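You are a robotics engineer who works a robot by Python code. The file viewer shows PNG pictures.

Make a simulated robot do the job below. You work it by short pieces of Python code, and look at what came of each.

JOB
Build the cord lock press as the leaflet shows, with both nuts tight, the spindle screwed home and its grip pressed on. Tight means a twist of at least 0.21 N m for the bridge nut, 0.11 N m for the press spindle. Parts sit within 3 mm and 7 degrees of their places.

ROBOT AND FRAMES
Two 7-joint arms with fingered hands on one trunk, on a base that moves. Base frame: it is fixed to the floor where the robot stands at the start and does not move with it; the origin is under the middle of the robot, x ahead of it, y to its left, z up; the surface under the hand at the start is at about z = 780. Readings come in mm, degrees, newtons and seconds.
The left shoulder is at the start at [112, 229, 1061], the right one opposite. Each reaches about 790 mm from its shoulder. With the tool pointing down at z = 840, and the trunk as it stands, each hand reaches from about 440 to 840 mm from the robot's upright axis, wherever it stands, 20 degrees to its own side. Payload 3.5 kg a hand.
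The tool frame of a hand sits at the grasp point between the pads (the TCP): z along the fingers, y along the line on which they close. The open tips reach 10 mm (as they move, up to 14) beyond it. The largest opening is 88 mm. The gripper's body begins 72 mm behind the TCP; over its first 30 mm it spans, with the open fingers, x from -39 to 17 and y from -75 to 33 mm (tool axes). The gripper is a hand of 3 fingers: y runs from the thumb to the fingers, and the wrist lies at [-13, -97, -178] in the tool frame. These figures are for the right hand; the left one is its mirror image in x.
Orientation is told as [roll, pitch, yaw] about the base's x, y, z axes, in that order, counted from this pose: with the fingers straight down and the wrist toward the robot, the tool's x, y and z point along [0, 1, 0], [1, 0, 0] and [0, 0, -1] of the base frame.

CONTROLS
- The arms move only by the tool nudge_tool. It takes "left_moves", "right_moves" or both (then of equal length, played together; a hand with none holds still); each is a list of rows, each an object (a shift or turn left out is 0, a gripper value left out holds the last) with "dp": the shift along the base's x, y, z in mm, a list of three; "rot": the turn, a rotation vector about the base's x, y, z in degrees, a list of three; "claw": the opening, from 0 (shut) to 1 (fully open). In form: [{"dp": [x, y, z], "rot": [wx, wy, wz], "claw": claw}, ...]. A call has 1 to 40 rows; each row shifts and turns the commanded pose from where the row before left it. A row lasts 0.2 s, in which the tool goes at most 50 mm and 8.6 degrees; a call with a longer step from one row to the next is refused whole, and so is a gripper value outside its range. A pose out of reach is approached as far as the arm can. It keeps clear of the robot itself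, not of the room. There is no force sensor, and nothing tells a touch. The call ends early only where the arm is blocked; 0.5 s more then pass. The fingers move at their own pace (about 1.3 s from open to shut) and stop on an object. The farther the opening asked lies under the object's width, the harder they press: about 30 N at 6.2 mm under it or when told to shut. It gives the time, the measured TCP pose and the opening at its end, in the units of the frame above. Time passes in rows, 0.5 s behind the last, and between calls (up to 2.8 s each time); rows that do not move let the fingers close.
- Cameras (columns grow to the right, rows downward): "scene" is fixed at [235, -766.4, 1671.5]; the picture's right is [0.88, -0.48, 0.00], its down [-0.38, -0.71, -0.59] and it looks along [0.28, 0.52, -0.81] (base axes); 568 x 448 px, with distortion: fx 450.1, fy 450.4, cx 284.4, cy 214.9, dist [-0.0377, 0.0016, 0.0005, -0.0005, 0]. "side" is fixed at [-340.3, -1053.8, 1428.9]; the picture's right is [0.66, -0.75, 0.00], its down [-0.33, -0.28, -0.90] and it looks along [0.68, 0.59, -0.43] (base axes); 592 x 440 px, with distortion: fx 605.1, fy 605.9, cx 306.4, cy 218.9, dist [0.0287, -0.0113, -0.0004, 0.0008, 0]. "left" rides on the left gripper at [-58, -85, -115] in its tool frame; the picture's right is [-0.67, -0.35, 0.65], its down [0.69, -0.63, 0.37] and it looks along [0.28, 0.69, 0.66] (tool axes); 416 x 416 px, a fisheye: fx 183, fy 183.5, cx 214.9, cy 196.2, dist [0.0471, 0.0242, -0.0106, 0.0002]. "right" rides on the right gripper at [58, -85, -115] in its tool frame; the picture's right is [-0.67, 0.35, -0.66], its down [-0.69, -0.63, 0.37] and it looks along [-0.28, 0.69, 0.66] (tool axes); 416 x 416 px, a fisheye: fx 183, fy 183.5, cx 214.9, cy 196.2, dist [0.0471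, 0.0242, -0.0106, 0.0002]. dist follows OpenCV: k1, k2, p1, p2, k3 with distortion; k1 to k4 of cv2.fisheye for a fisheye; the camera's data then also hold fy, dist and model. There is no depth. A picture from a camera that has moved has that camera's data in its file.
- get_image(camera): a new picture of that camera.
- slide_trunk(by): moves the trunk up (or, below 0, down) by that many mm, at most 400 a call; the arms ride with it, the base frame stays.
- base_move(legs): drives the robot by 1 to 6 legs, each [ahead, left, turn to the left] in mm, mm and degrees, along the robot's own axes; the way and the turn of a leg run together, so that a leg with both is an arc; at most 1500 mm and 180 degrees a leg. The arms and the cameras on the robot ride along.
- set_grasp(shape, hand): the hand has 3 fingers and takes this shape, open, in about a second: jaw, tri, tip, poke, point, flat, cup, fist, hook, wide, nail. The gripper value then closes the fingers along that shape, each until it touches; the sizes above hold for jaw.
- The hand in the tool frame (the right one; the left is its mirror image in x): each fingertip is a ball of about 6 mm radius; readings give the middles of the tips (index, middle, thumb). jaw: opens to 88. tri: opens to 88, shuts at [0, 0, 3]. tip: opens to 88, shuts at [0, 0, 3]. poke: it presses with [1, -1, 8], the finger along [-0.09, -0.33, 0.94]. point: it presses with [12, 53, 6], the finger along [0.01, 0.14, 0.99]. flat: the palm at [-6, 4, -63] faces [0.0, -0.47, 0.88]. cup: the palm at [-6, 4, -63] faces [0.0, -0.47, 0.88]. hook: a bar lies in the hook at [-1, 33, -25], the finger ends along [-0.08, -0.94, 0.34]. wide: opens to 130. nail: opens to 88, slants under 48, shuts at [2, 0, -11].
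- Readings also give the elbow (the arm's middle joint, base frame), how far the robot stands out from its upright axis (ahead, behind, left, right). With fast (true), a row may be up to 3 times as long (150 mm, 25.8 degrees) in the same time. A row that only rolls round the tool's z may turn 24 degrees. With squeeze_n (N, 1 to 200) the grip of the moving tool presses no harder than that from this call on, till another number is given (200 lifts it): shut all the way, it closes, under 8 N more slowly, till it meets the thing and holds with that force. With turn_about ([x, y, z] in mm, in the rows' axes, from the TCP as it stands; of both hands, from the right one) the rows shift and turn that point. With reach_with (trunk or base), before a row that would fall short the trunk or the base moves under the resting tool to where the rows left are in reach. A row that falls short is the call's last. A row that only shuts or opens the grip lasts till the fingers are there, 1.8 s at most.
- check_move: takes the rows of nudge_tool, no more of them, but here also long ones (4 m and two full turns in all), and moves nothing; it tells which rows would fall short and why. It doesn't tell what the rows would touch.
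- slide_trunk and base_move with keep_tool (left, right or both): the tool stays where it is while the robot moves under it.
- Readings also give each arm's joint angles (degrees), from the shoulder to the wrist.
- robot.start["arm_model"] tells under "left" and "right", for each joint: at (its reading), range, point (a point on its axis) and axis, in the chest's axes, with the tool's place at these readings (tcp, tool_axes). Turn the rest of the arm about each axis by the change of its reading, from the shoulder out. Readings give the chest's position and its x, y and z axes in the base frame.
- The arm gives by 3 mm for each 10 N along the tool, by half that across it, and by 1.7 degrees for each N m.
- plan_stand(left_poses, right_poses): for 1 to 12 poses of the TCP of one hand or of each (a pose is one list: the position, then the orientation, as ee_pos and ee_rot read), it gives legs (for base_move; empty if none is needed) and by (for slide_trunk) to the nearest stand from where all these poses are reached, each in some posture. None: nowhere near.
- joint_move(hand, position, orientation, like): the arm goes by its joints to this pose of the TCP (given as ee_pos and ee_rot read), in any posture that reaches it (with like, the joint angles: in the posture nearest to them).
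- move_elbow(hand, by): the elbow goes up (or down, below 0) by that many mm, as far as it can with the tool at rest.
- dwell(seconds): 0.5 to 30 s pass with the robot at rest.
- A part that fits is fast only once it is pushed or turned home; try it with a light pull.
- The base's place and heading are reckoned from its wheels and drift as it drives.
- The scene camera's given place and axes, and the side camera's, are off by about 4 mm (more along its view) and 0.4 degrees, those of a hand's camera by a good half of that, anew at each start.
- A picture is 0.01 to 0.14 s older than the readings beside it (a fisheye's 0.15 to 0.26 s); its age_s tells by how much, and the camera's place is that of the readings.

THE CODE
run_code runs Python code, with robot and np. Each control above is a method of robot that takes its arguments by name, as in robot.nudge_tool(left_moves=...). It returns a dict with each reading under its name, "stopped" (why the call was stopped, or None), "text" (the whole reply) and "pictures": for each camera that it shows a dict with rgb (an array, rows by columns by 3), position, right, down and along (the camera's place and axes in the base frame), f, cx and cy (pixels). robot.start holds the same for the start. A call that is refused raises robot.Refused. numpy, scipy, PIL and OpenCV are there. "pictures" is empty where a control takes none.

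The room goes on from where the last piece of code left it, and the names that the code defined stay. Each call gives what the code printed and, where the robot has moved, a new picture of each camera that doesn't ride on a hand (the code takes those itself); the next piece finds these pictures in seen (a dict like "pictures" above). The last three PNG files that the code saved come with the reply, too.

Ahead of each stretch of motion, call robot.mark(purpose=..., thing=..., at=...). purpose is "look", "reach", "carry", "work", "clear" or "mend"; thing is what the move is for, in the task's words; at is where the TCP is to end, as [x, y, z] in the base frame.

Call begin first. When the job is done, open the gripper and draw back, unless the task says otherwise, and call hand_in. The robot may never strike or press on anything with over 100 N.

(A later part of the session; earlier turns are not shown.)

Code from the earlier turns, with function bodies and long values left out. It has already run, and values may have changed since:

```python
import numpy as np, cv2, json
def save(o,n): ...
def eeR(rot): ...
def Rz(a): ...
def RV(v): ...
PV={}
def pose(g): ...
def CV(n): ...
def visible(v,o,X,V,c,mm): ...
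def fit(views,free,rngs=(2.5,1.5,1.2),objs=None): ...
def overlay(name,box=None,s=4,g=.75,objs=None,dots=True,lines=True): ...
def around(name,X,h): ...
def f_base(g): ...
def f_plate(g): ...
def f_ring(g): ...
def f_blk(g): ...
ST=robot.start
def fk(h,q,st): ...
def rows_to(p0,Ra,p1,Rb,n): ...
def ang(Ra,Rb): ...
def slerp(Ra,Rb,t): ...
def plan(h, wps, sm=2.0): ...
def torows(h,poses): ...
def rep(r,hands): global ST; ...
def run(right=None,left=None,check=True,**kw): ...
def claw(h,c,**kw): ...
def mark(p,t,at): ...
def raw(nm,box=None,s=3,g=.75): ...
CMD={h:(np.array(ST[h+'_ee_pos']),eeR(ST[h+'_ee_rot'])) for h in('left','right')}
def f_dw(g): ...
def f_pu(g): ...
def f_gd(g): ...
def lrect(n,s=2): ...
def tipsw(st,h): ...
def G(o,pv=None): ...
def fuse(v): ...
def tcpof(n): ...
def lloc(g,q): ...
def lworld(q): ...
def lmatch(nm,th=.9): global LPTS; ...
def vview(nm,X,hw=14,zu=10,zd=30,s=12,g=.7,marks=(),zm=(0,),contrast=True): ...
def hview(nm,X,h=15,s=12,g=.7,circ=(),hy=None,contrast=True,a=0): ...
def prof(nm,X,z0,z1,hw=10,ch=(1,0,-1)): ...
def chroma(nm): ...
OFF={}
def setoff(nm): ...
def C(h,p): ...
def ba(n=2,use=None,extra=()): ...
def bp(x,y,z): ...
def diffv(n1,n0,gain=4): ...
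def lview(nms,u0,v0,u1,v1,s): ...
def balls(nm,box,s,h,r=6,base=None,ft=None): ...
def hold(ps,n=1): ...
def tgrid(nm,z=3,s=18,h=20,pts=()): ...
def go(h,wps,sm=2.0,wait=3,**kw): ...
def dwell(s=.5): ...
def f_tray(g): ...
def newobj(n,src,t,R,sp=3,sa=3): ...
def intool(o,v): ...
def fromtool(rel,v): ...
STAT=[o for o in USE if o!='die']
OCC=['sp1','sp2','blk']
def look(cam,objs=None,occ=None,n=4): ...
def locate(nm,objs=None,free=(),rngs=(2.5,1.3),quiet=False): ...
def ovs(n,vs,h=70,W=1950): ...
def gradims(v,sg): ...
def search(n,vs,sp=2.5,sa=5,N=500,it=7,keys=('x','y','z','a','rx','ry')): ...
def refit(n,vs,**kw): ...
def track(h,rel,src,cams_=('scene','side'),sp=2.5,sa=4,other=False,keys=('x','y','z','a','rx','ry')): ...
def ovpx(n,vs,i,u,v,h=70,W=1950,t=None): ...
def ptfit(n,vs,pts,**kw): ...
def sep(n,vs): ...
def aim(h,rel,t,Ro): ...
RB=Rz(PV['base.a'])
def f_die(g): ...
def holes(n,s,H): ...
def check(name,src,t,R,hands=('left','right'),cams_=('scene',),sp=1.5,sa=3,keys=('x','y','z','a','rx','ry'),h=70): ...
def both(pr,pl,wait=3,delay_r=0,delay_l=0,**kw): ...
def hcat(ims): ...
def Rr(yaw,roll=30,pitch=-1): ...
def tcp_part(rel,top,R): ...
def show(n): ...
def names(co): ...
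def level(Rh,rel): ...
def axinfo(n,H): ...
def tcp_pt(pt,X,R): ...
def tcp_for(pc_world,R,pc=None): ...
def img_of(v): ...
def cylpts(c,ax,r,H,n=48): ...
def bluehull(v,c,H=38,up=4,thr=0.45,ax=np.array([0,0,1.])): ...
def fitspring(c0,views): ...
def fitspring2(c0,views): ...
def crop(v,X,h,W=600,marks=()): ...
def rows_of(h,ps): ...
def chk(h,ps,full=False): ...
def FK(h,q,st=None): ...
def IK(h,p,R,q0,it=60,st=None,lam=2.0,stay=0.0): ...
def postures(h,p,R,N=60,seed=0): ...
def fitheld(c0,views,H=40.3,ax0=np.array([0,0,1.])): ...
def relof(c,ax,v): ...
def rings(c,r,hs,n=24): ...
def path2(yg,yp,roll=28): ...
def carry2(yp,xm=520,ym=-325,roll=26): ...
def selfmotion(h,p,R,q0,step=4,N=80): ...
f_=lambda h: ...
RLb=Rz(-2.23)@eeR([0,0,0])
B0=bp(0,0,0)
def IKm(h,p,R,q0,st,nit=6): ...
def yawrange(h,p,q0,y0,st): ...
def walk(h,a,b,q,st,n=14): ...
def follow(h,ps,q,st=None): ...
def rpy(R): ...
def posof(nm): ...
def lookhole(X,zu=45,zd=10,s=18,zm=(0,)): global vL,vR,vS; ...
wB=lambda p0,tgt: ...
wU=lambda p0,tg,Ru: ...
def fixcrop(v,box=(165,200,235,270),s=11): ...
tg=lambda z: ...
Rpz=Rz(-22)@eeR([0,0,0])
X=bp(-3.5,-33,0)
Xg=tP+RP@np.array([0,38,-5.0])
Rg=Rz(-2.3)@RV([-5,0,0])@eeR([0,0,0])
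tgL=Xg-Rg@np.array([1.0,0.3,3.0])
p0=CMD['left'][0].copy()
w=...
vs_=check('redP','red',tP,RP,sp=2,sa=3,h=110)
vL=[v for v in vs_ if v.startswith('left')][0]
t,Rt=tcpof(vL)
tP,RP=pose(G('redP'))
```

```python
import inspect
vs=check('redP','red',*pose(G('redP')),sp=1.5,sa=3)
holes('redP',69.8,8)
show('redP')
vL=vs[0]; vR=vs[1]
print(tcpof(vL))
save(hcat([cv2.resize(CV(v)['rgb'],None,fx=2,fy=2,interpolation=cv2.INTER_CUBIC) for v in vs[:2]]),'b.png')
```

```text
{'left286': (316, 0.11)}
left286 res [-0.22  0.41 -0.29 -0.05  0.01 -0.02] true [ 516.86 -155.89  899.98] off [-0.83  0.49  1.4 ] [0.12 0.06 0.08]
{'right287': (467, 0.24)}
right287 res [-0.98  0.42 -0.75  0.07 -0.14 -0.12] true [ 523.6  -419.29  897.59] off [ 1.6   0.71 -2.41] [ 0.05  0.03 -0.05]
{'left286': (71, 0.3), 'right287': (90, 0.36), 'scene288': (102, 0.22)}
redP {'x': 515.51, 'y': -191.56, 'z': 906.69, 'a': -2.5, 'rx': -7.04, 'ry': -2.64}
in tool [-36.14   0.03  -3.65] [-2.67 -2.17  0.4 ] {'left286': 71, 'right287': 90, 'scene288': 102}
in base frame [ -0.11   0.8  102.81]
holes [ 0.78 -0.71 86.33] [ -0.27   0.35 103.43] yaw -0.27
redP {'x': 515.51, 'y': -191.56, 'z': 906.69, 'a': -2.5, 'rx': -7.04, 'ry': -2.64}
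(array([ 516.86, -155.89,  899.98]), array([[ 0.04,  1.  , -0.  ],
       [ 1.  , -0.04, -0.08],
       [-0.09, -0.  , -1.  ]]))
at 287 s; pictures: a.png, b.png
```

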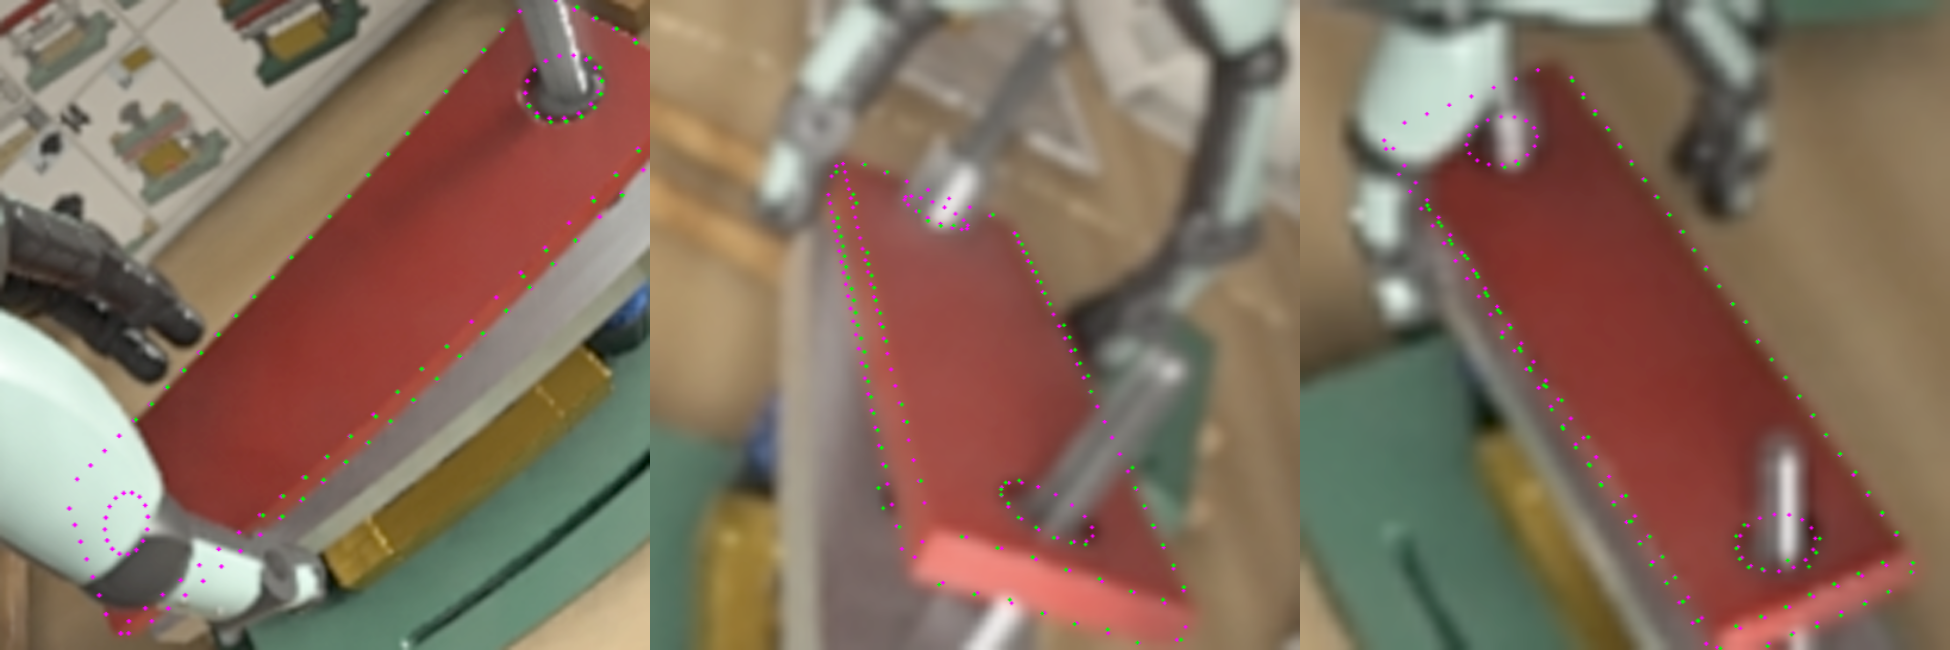

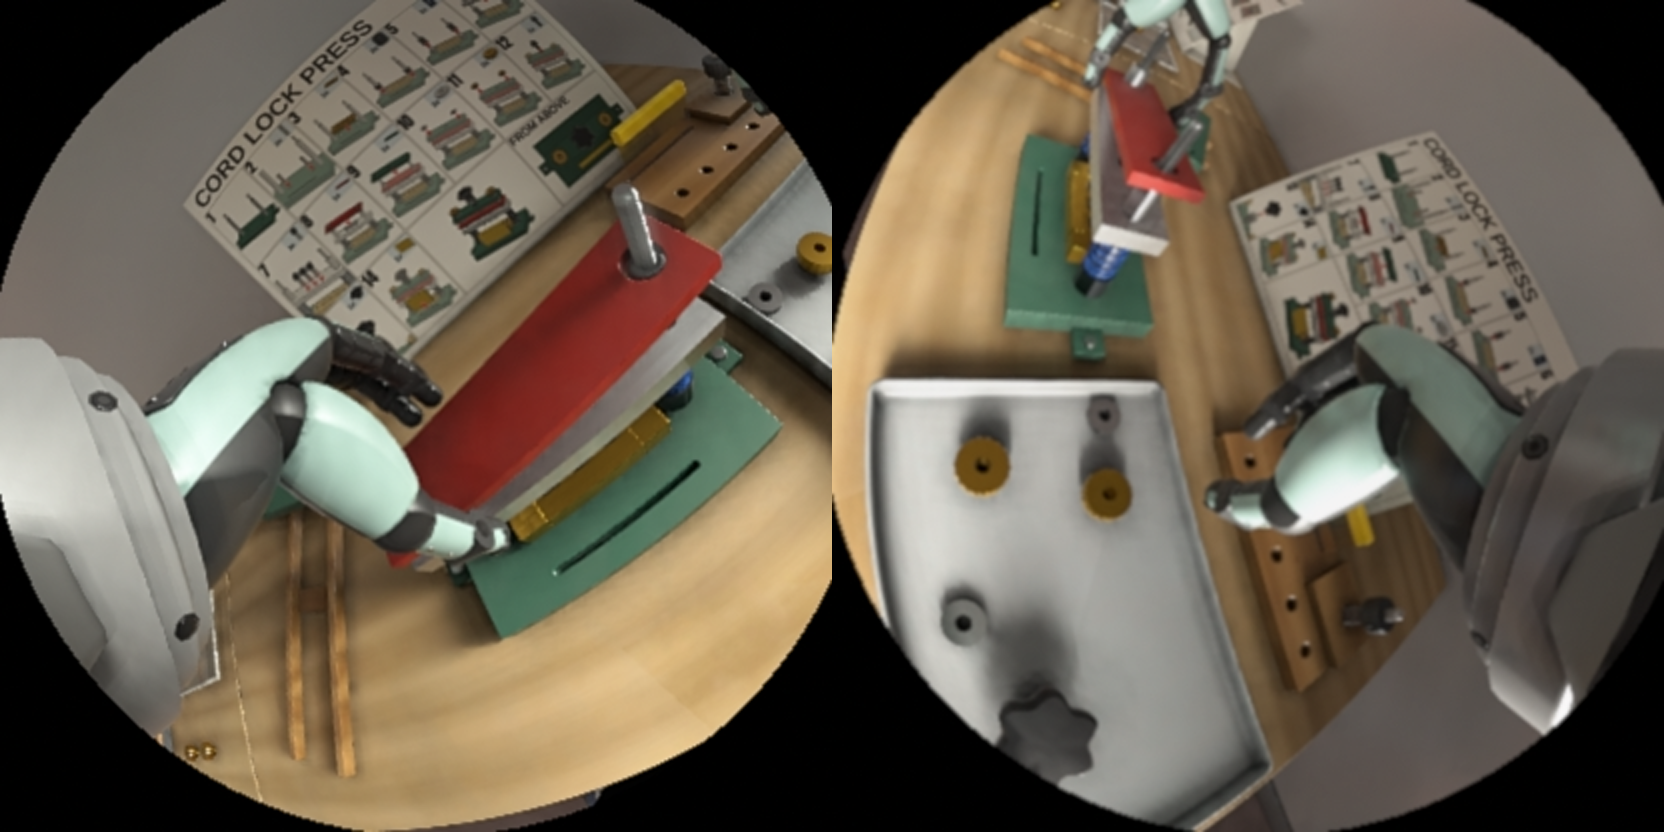

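```python
mark('mend','red plate',[516.9,-155.9,900])
p,R=CMD['left']
r=run(left=[[p,R,0.2]]+[[p,R,None]]*3,squeeze_n=22)
vs=check('redP','red',*pose(G('redP')),sp=1.5,sa=3)
holes('redP',69.8,8)
print(tcpof(vs[0]))
```

```text
t 288.6 left [517.9, -155.6, 899.9] [-4.7, 0.1, -2.2] err [0.21 0.78 1.32] [0.3  0.09 0.1 ] w 34.0 [[-6.0, 25.2, 4.7], [9.3, 24.6, 3.7], [-0.6, -26.1, 2.0]]
{'left289': (314, 0.1)}
left289 res [-0.22  0.38 -0.28 -0.05  0.03 -0.01] true [ 517.06 -155.71  900.03] off [-0.63  0.67  1.46] [0.11 0.08 0.11]
{'right290': (480, 0.27)}
right290 res [-0.91  0.41 -0.8   0.06 -0.13 -0.12] true [ 523.73 -419.2   897.5 ] off [ 1.73  0.8  -2.5 ] [ 0.04  0.04 -0.04]
{'left289': (60, 0.23), 'right290': (56, 0.26), 'scene291': (86, 0.24)}
redP {'x': 515.79, 'y': -191.59, 'z': 906.25, 'a': -2.71, 'rx': -7.26, 'ry': -2.19}
in tool [-36.31   0.1   -3.13] [-2.22 -2.38  0.62] {'left289': 60, 'right290': 56, 'scene291': 86}
in base frame [  0.17   0.79 102.37]
holes [ 1.21 -0.79 85.62] [ -0.27   0.34 103.26] yaw -0.47
(array([ 517.06, -155.71,  900.03]), array([[ 0.04,  1.  , -0.  ],
       [ 1.  , -0.04, -0.09],
       [-0.09, -0.  , -1.  ]]))
at 289 s; pictures: scene, side, a.png
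```

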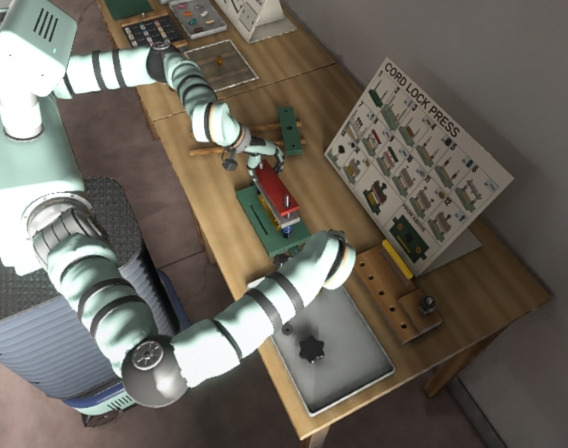

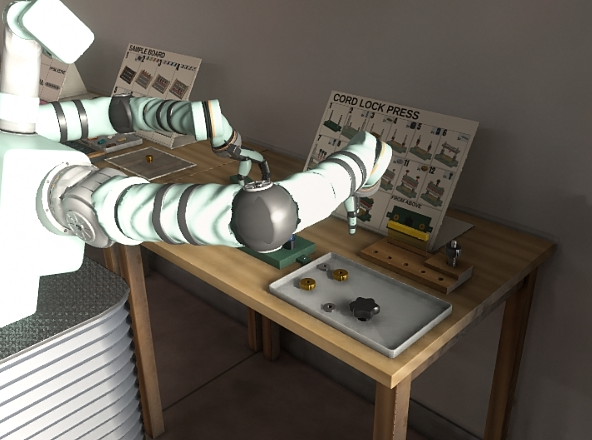

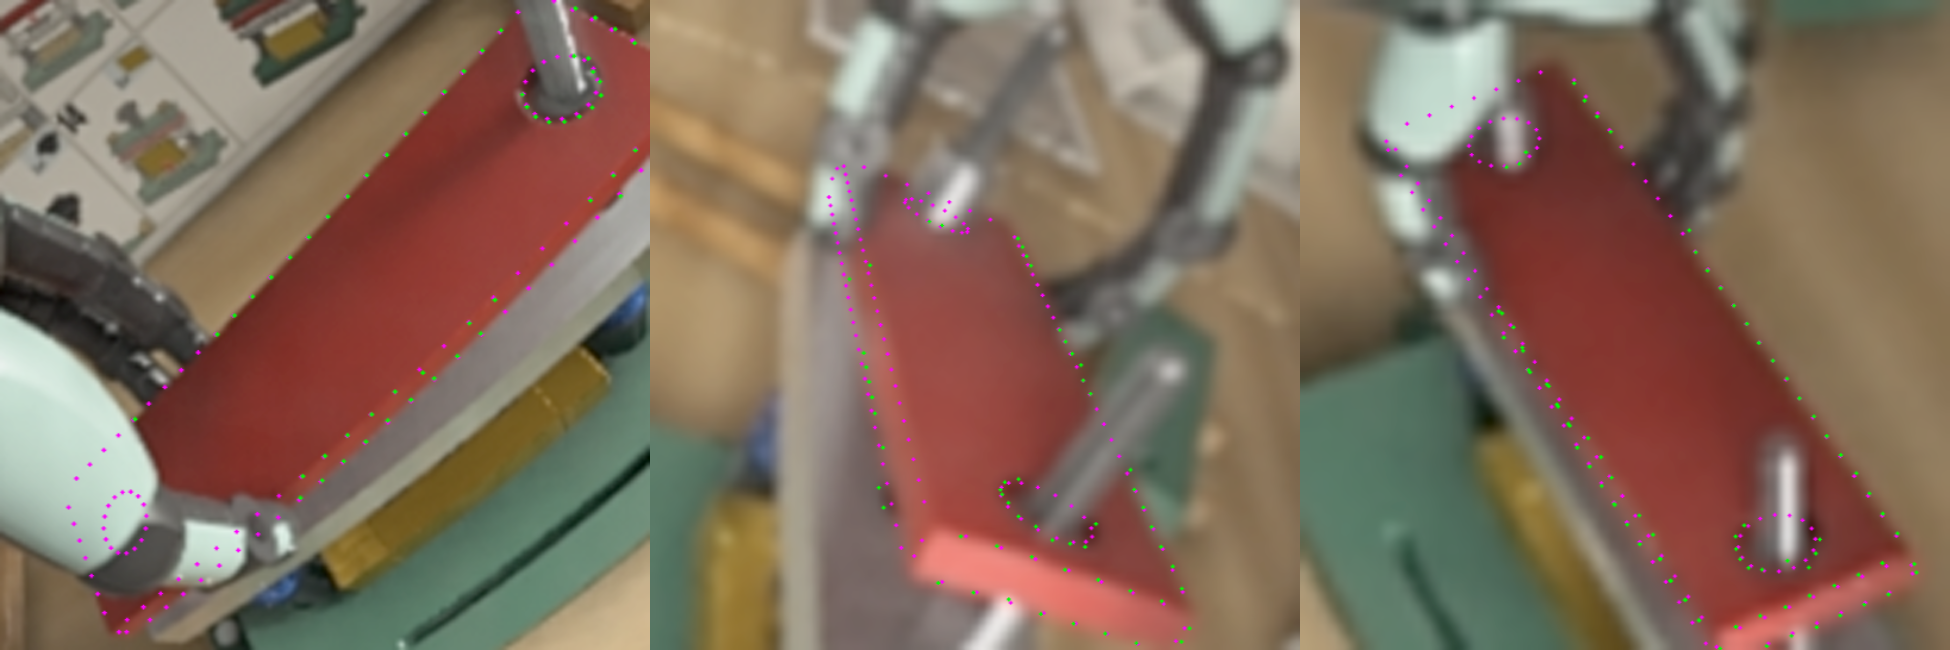

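```python
p,R=CMD['left']
piv=bp(0,-69.8,107.5)
ax=RB@np.array([1,0,0.])
ps=[]
for a in np.linspace(0,3.5,6)[1:]:
    Q=RV(ax*a); ps.append([piv+Q@(p-piv),Q@R,None])
r=run(left=hold(ps,3))
t0,R0=pose(G('redP'))
Q=RV(ax*2.5)
vs=check('redP','red',piv+Q@(t0-piv),Q@R0,sp=3,sa=4)
holes('redP',69.8,8)
print(tcpof(vs[0]))
```

```text
t 290.7 left [519.7, -156.2, 906.3] [-1.5, -0.2, -2.2] err [ 1.99 -0.4   1.24] [-0.01 -0.2   0.1 ] w 18.9 [[-6.0, 22.6, 4.8], [9.3, 21.2, 5.4], [0.4, -13.7, 1.7]]
{'left292': (94, 0.49)}
left292 res [ 0.2  -0.01  0.04  0.03 -0.11 -0.09] true [ 478.54 -105.46  949.95] off [-39.17  50.33  44.89] [65.06 56.88 -4.21]
{'right293': (94, 0.67)}
right293 res [-0.39  0.15  0.31  0.05 -0.04  0.03] true [ 420.5  -407.6   901.52] off [-101.5    12.4     1.52] [ 9.6  86.32 -1.79]
{'left292': (34, 0.36), 'right293': (34, 0.39), 'scene294': (87, 0.31)}
redP {'x': 509.79, 'y': -193.58, 'z': 920.29, 'a': 0.05, 'rx': -0.36, 'ry': -7.83}
in tool [-48.57   4.2  -85.11] [61.3  55.27 -1.12] {'left292': 34, 'right293': 34, 'scene294': 87}
in base frame [ -5.74  -1.43 116.41]
holes [ -7.41  -1.5  108.05] [ -1.9   -1.39 108.93] yaw 2.28
(array([ 478.54, -105.46,  949.95]), array([[ 0.52,  0.57, -0.64],
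       [ 0.5 ,  0.4 ,  0.77],
       [ 0.69, -0.72, -0.08]]))
at 291 s; pictures: scene, side, a.png
```

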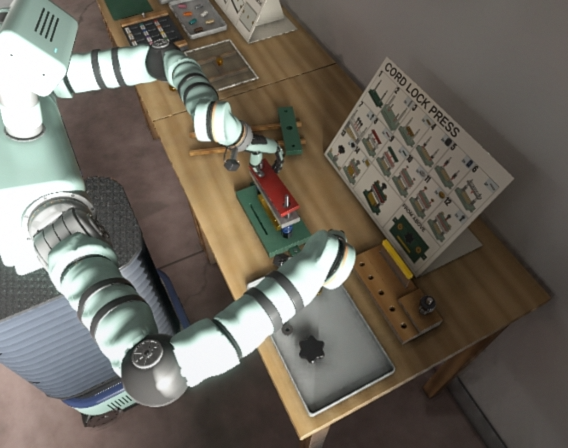

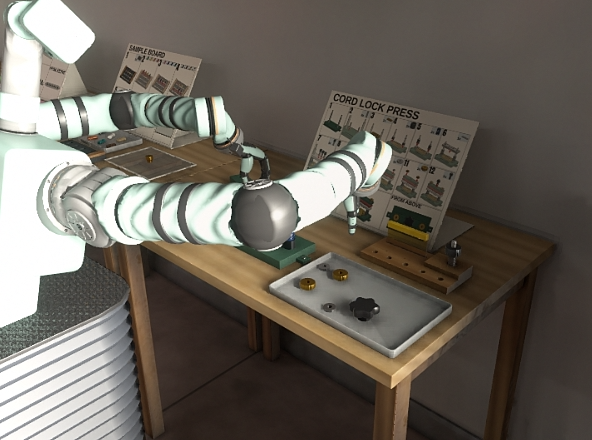

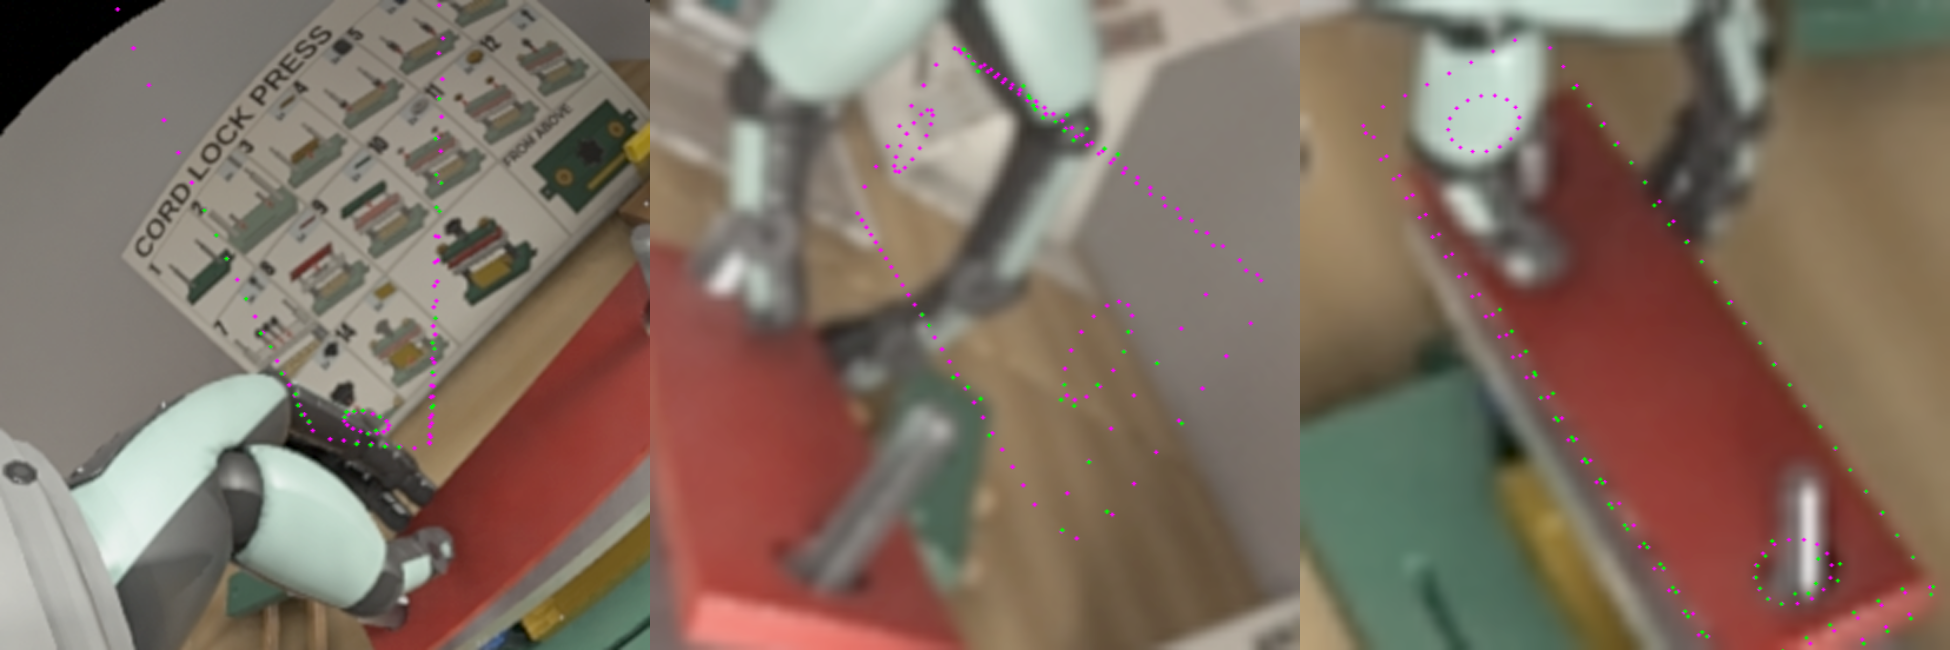

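```python
import types
for nm_,f in list(globals().items()):
    if isinstance(f,types.FunctionType):
        names=set(f.__code__.co_names)
        for c in f.__code__.co_consts:
            if isinstance(c,types.CodeType): names|=set(c.co_names)
        u=names&{'R0','t0','Q','piv','ax','ps','p','R','r','a'}
        if u: print(nm_,u)
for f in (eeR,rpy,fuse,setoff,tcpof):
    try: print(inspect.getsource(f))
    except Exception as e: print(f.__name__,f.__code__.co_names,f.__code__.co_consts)
```

```text
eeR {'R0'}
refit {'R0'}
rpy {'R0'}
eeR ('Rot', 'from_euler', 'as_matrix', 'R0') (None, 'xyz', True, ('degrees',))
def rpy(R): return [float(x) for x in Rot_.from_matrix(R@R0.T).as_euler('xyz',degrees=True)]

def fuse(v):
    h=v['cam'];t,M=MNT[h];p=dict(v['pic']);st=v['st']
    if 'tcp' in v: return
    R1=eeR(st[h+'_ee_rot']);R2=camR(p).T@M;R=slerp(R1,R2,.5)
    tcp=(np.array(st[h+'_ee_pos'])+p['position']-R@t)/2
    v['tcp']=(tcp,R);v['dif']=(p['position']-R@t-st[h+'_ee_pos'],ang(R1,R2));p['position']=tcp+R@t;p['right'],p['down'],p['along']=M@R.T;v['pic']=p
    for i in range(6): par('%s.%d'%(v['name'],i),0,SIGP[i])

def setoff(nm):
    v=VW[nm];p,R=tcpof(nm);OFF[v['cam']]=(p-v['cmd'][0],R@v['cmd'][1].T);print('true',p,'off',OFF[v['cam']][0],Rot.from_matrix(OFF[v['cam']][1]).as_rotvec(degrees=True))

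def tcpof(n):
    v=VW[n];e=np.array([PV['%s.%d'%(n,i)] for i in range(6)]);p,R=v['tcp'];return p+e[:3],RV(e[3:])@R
at 291 s; pictures: none, as the robot has not moved
```

```python
R0=np.array([[0,1,0],[1,0,0],[0,0,-1.]])
print(rpy(CMD['left'][1]),rpy(CMD['right'][1]))
vs=check('redP','red',np.array([515.6,-191.6,906.6]),RB@RV(np.array([-7.,0,0])),sp=3,sa=4)
holes('redP',69.8,8)
print(tcpof(vs[0]),OFF)
save(hcat([cv2.resize(CV(v)['rgb'],None,fx=2,fy=2,interpolation=cv2.INTER_CUBIC) for v in vs[:2]]),'b.png')
```

```text
[-1.5000024479375604, 0.004142089195492196, -2.2998734478177267] [-3.1805546814635168e-15, -1.0000000000000013, 40.00000000000002]
{'left295': (290, 0.1)}
left295 res [ 2.23  0.62  0.1  -0.09  0.06  0.03] true [ 521.67 -154.6   907.17] off [3.96 1.19 2.11] [-0.09 -0.15  0.13]
{'right296': (483, 0.24)}
right296 res [ 1.08  0.62 -1.8   0.06 -0.1  -0.09] true [ 525.77 -418.73  896.7 ] off [ 3.77  1.27 -3.3 ] [-0.    0.11 -0.02]
{'left295': (71, 0.12), 'right296': (95, 0.18), 'scene297': (92, 0.24)}
redP {'x': 514.88, 'y': -191.4, 'z': 906.67, 'a': -1.8, 'rx': -6.84, 'ry': -7.37}
in tool [-37.    -5.39   1.51] [-7.24 -5.24 -0.28] {'left295': 71, 'right296': 95, 'scene297': 92}
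in base frame [ -0.75   0.94 102.79]
holes [ 0.3  -0.49 86.62] [  0.27   0.5  103.21] yaw 0.43
(array([ 521.67, -154.6 ,  907.17]), array([[ 0.04,  1.  ,  0.  ],
       [ 1.  , -0.04, -0.03],
       [-0.03,  0.  , -1.  ]])) {'right': (array([ 3.77,  1.27, -3.3 ]), array([[ 1.,  0.,  0.],
       [-0.,  1.,  0.],
       [-0., -0.,  1.]])), 'left': (array([3.96, 1.19, 2.11]), array([[ 1., -0., -0.],
       [ 0.,  1.,  0.],
       [ 0., -0.,  1.]]))}
at 291 s; pictures: a.png, b.png
```

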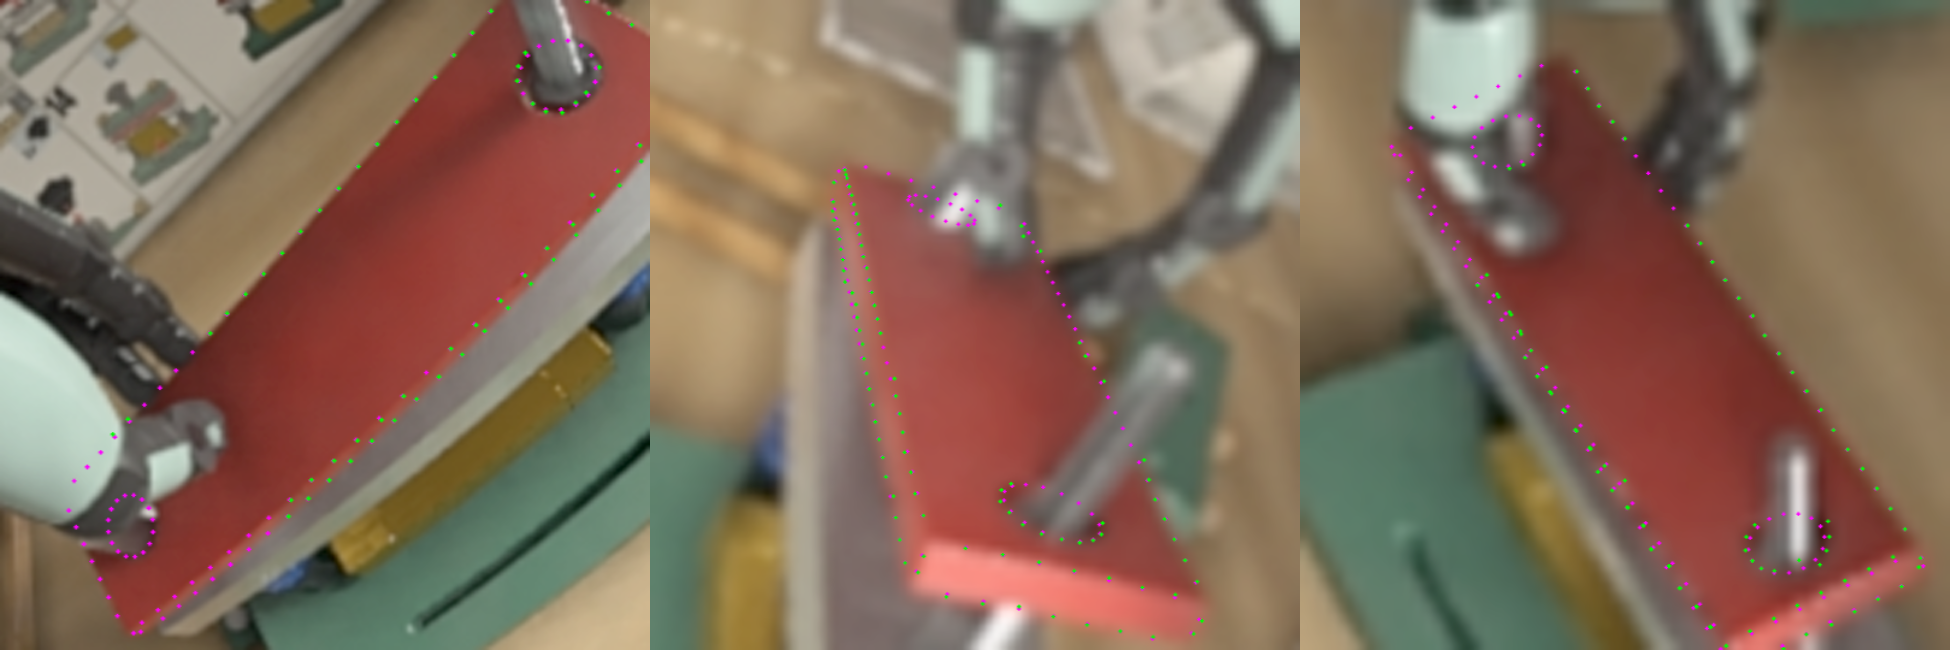

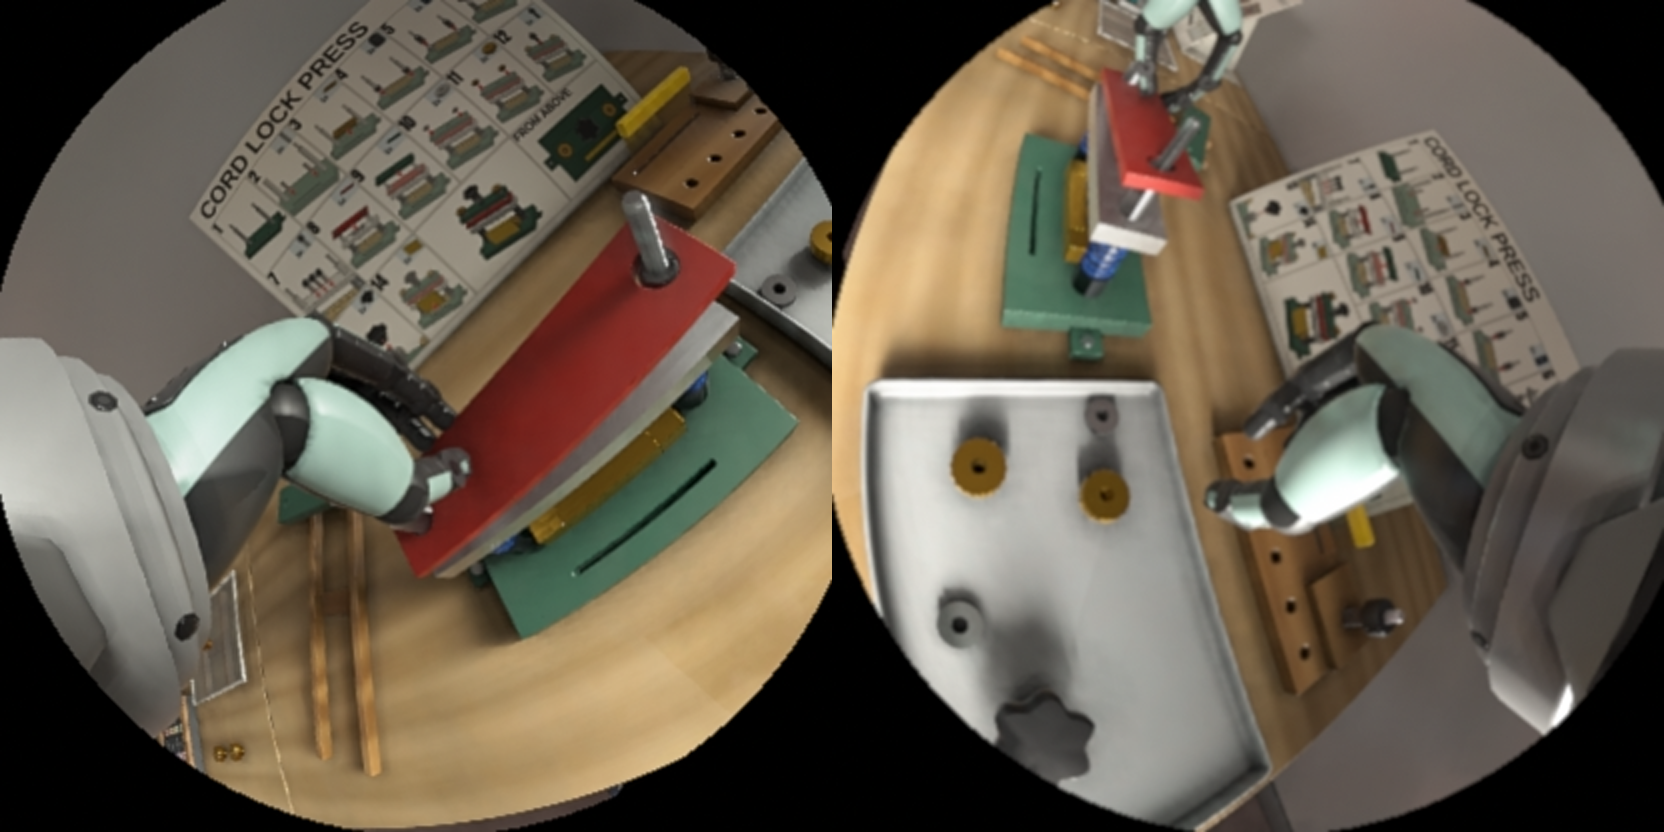

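```python
print(ST['left_joints'] if 'left_joints' in ST else [k for k in ST])
for yw in (-15,-22,-30):
    Rp=Rz(yw)@eeR([0,0,0])
    X=bp(0,-48,0); 
    p,R=CMD['left']
    ps=plan('left',[(p+[0,0,3],None,2,0.5),(p+[0,-8,18],None,8),(np.array([X[0],X[1],929.]),Rp,20,0.1),(np.array([X[0],X[1],905.]),Rp,8),(np.array([X[0],X[1],905.]),RV(np.array([0,8.,0]))@Rp,8),(np.array([X[0],X[1],905.]),RV(np.array([0,-8.,0]))@Rp,8)])
    print(yw,len(ps),chk('left',ps))
print([ (n,posof(n)) for n in ('pu1','pu2','pu3')])
```

```text
['stopped', 'text', 't', 'left_ee_pos', 'left_ee_rot', 'left_grip_width', 'left_shape', 'left_fingertips', 'left_joint angles', 'left_elbow', 'right_ee_pos', 'right_ee_rot', 'right_grip_width', 'right_shape', 'right_fingertips', 'right_joint angles', 'right_elbow', "left joints allow a turn about the tool's z of", 'trunk travel left (down, up)', 'robot x, y, heading', 'stands out', 'chest position', 'chest axes', 'pictures']
-15 16 every row is in reach
-22 16 every row is in reach
-30 16 every row is in reach
[('pu1', array([ 516.7 , -170.75,  890.76])), ('pu2', array([ 514.69, -215.1 ,  890.79])), ('pu3', array([ 515.7 , -192.92,  890.78]))]
at 291 s; pictures: scene, side
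```

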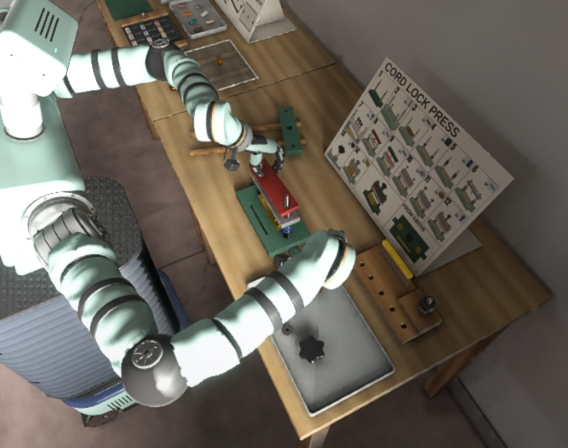

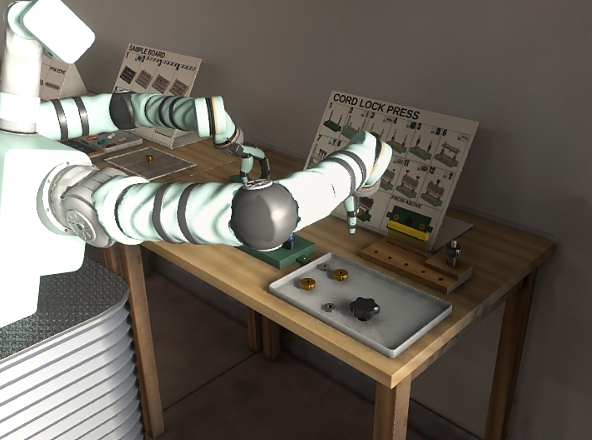

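```python
Rp=Rz(-15)@eeR([0,0,0])
X=bp(0,-48,0); Xp=np.array([X[0],X[1],929.])-np.array([-0.8,0.5,1.4])
mark('mend','red plate',list(Xp))
p,R=CMD['left']
ps=[[p+[0,0,0.5],R,0.45],[p+[0,0,2],R,0.45]]
CMD_=CMD['left']; CMD['left']=(ps[-1][0],R)
ps+=plan('left',[(p+[0,-8,18],None,8),(Xp,Rp,20,0.1)])
CMD['left']=CMD_
r=run(left=hold(ps,3),squeeze_n=200)
vs=check('redP','red',*pose(G('redP')),sp=3,sa=5)
holes('redP',69.8,8)
print(tcpof(vs[0]))
```

```text
t 294.0 left [513.7, -240.8, 929.0] [0.0, 0.2, -14.9] err [-0.82  0.03  1.4 ] [0.05 0.19 0.1 ] w 9.0 [[-6.1, 10.2, 3.7], [8.3, 9.4, 2.9], [0.1, -10.9, 2.0]]
{'left298': (495, 0.15)}
left298 res [ 0.21  0.41 -0.68  0.08 -0.01  0.02] true [ 514.4  -241.    928.28] off [-0.12 -0.17  0.68] [0.06 0.15 0.19]
{'right299': (455, 0.24)}
right299 res [-0.92  0.36 -0.88  0.06 -0.14 -0.11] true [ 523.61 -419.34  897.37] off [ 1.61  0.66 -2.63] [ 0.05  0.03 -0.04]
{'left298': (88, 0.21), 'right299': (93, 0.22), 'scene300': (53, 0.27)}
redP {'x': 515.31, 'y': -191.45, 'z': 906.76, 'a': -1.97, 'rx': -6.81, 'ry': -3.61}
in tool [ 48.13 -11.73  21.58] [ -4.51  -6.42 -12.81] {'left298': 88, 'right299': 93, 'scene300': 53}
in base frame [ -0.32   0.91 102.88]
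holes [ 0.13 -0.53 86.68] [  0.24   0.46 103.22] yaw 0.26
(array([ 514.4 , -241.  ,  928.28]), array([[ 0.26,  0.97, -0.  ],
       [ 0.97, -0.26,  0.  ],
       [ 0.  , -0.  , -1.  ]]))
at 294 s; pictures: scene, side, a.png
```

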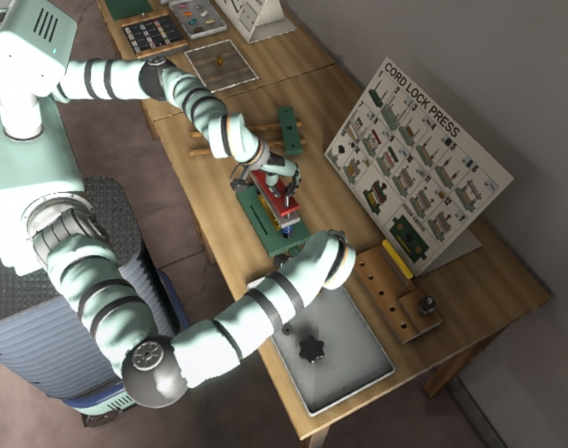

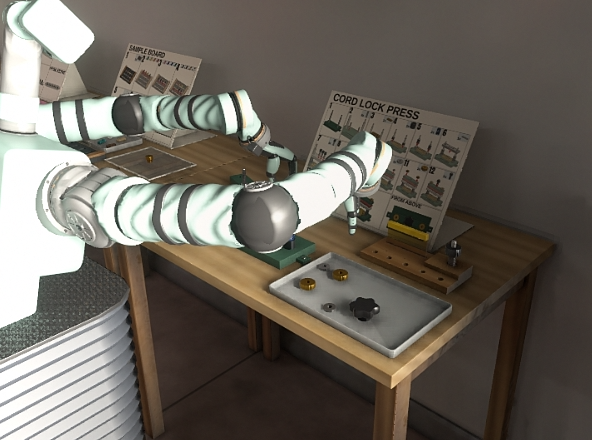

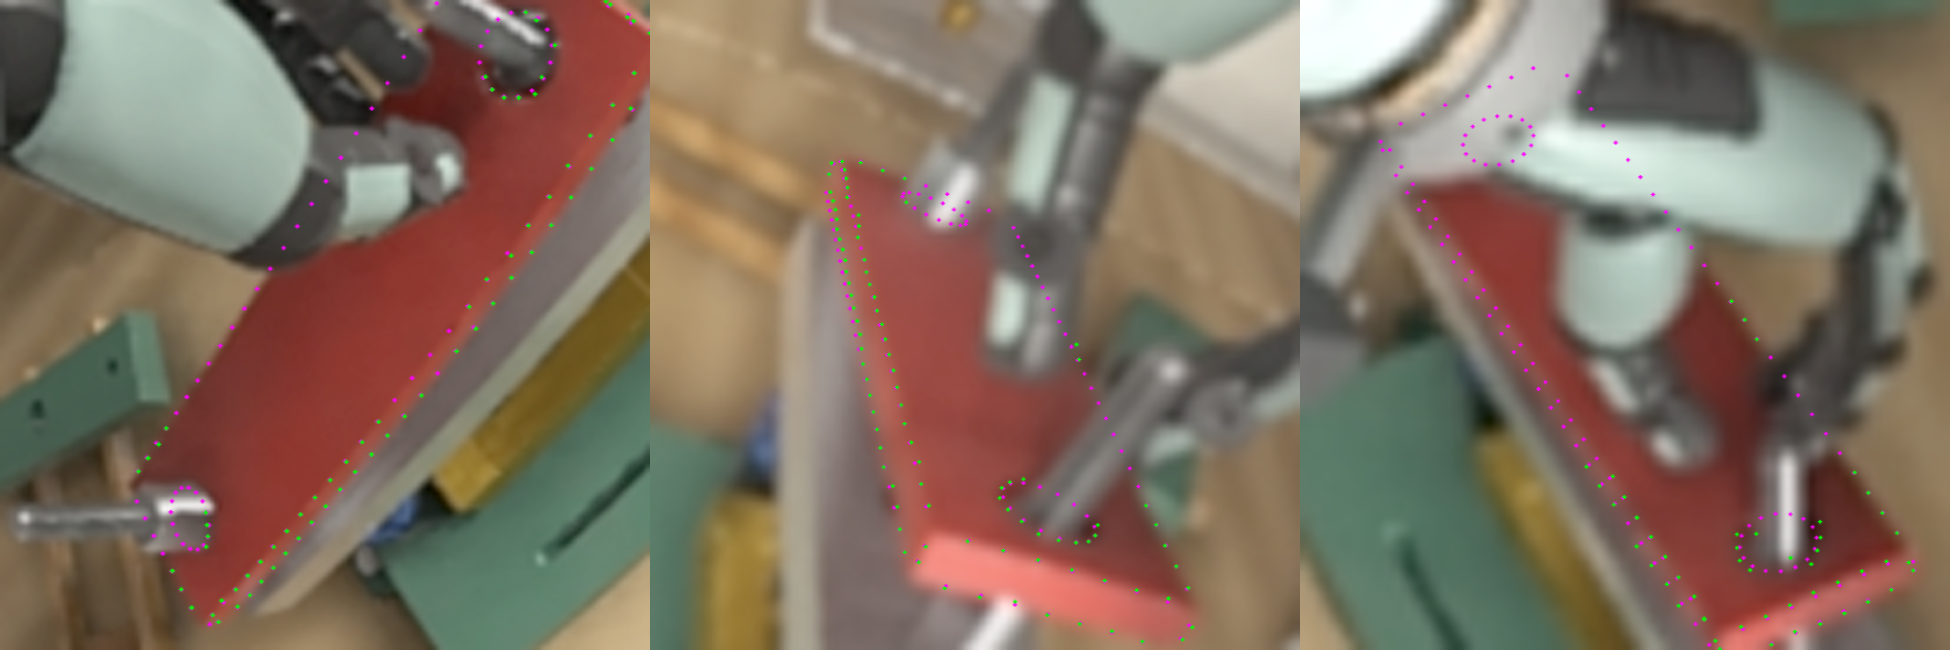

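```python
mark('mend','red plate',[514,-241,911])
p,R=CMD['left']
ay=RB@np.array([0,1.,0])
def rock(z,a,p=p.copy(),R=R.copy()):
    c=np.array([p[0],p[1],z]); pv=c-[0,0,13.]; Qr=RV(ay*a)
    return [pv+Qr@(c-pv),Qr@R,None]
ps=[rock(z,a) for z,a in [(924,0),(921,0),(918,0),(915,0),(912.5,1),(911,3),(910.5,6),(910.5,9)]]
r=run(left=hold(ps,3))
vs=check('redP','red',*pose(G('redP')),sp=3,sa=6)
holes('redP',69.8,8)
print(tcpof(vs[0]))
```

```text
t 296.3 left [516.5, -240.5, 911.7] [-2.0, 8.8, -15.3] err [-0.05  0.41  1.36] [ 0.01  0.02 -0.15] w 9.0 [[-6.1, 10.2, 3.7], [8.3, 9.4, 2.9], [0.1, -10.9, 2.0]]
{'left301': (496, 0.18)}
left301 res [ 0.03 -0.09 -0.51  0.02 -0.02  0.07] true [ 516.06 -240.01  911.19] off [-0.49  0.91  0.85] [-0.05  0.06 -0.04]
{'right302': (455, 0.24)}
right302 res [-0.63  0.45 -0.98  0.08 -0.13 -0.11] true [ 523.8  -419.26  897.41] off [ 1.8   0.74 -2.59] [ 0.06  0.04 -0.04]
{'left301': (64, 0.16), 'right302': (79, 0.22), 'scene303': (53, 0.33)}
redP {'x': 514.89, 'y': -192.8, 'z': 898.67, 'a': -2.14, 'rx': 0.02, 'ry': 0.88}
in tool [ 45.74 -11.44  12.8 ] [ -8.13   0.97 -12.88] {'left301': 64, 'right302': 79, 'scene303': 53}
in base frame [-0.68 -0.45 94.8 ]
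holes [-0.92 -0.45 86.82] [-0.7  -0.45 86.77] yaw 0.09
(array([ 516.06, -240.01,  911.19]), array([[ 0.26,  0.95, -0.16],
       [ 0.97, -0.26,  0.01],
       [-0.04, -0.15, -0.99]]))
at 296 s; pictures: scene, side, a.png
```

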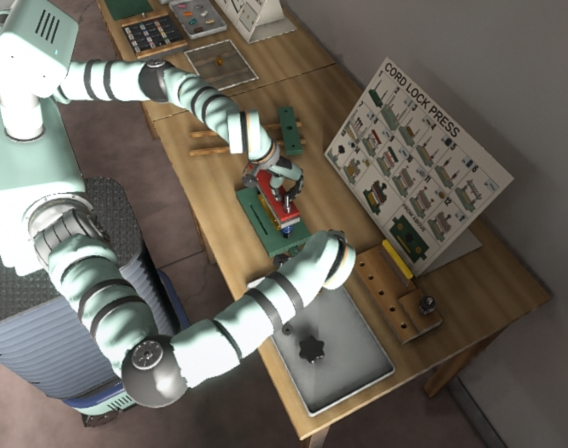

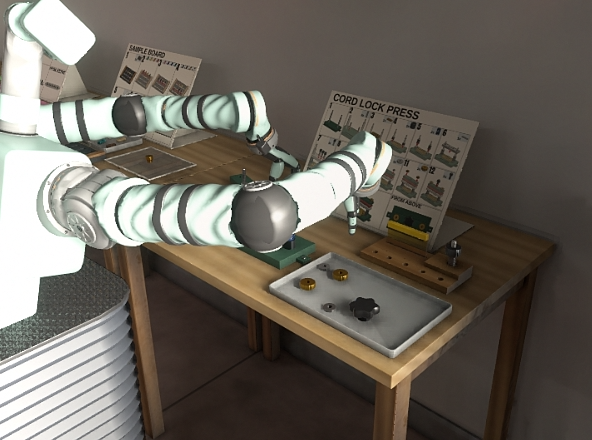

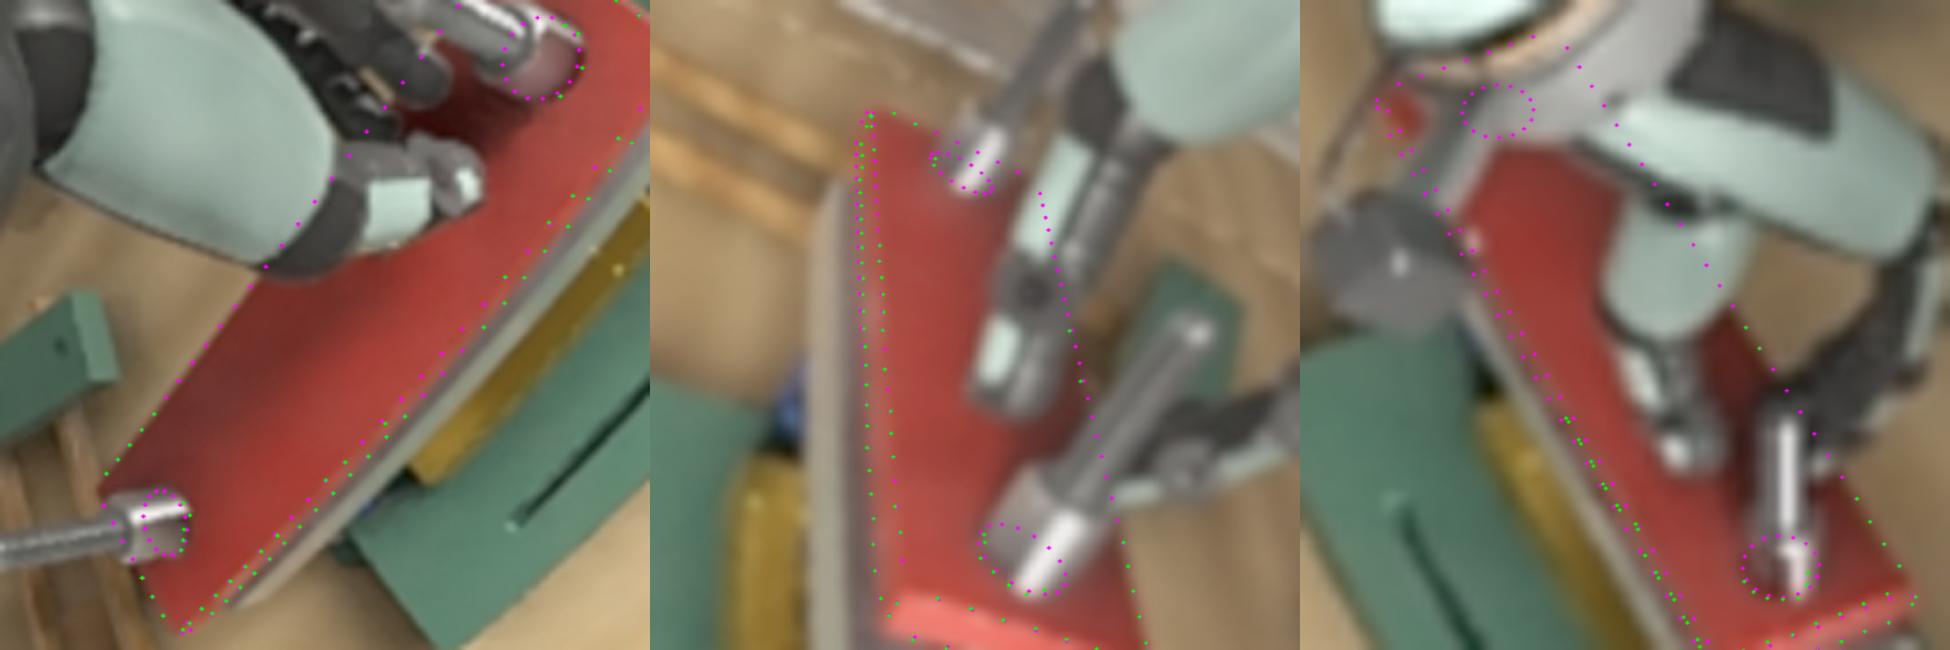

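```python
tb_,Rb_=pose(G('bridge'))
yb=PV['bridge.a']; print(tb_,yb)
Rbr=Rz(yb)@eeR([0,0,0])
hov=np.array([tb_[0],tb_[1],838.])
mark('reach','bridge',[hov[0],hov[1],806])
p,R=CMD['left']
r=go('left',[(np.array([514.5,-238,935.]),Rp,12),(np.array([516,-228,970.]),None,22),(np.array([560,-100,975.]),None,45,0.72),(np.array([672,28,900.]),Rbr,45),(hov,Rbr,22)])
if 'redP' not in STAT: STAT.append('redP')
STAT.remove('greyP'); OCC.append('greyP')
v=look('left'); locate(v,free=['bridge.x','bridge.y','bridge.a']); show('bridge')
save(hcat([cv2.resize(CV(v)['rgb'],None,fx=2,fy=2,interpolation=cv2.INTER_CUBIC)]),'b.png')
save(ovs('bridge',[v],100),'a.png')
```

```text
[685.39  39.1  812.06] -20.480253958736135
t 300.2 left [684.9, 40.4, 840.0] [0.1, 0.2, -20.5] err [-0.49  1.3   2.  ] [ 0.16  0.15 -0.02] w 63.8 [[-4.5, 38.0, 3.2], [8.4, 36.8, 3.1], [0.5, -38.8, 2.8]]
{'left304': (102, 0.1)}
left304 res [ 0.66  0.25  0.71  0.   -0.1   0.07] true [685.08  40.94 841.03] off [-0.31  1.84  3.03] [0.14 0.09 0.08]
bridge {'x': 685.06, 'y': 39.23, 'z': 812.06, 'a': -20.52}
at 300 s; pictures: scene, side, b.png, a.png
```

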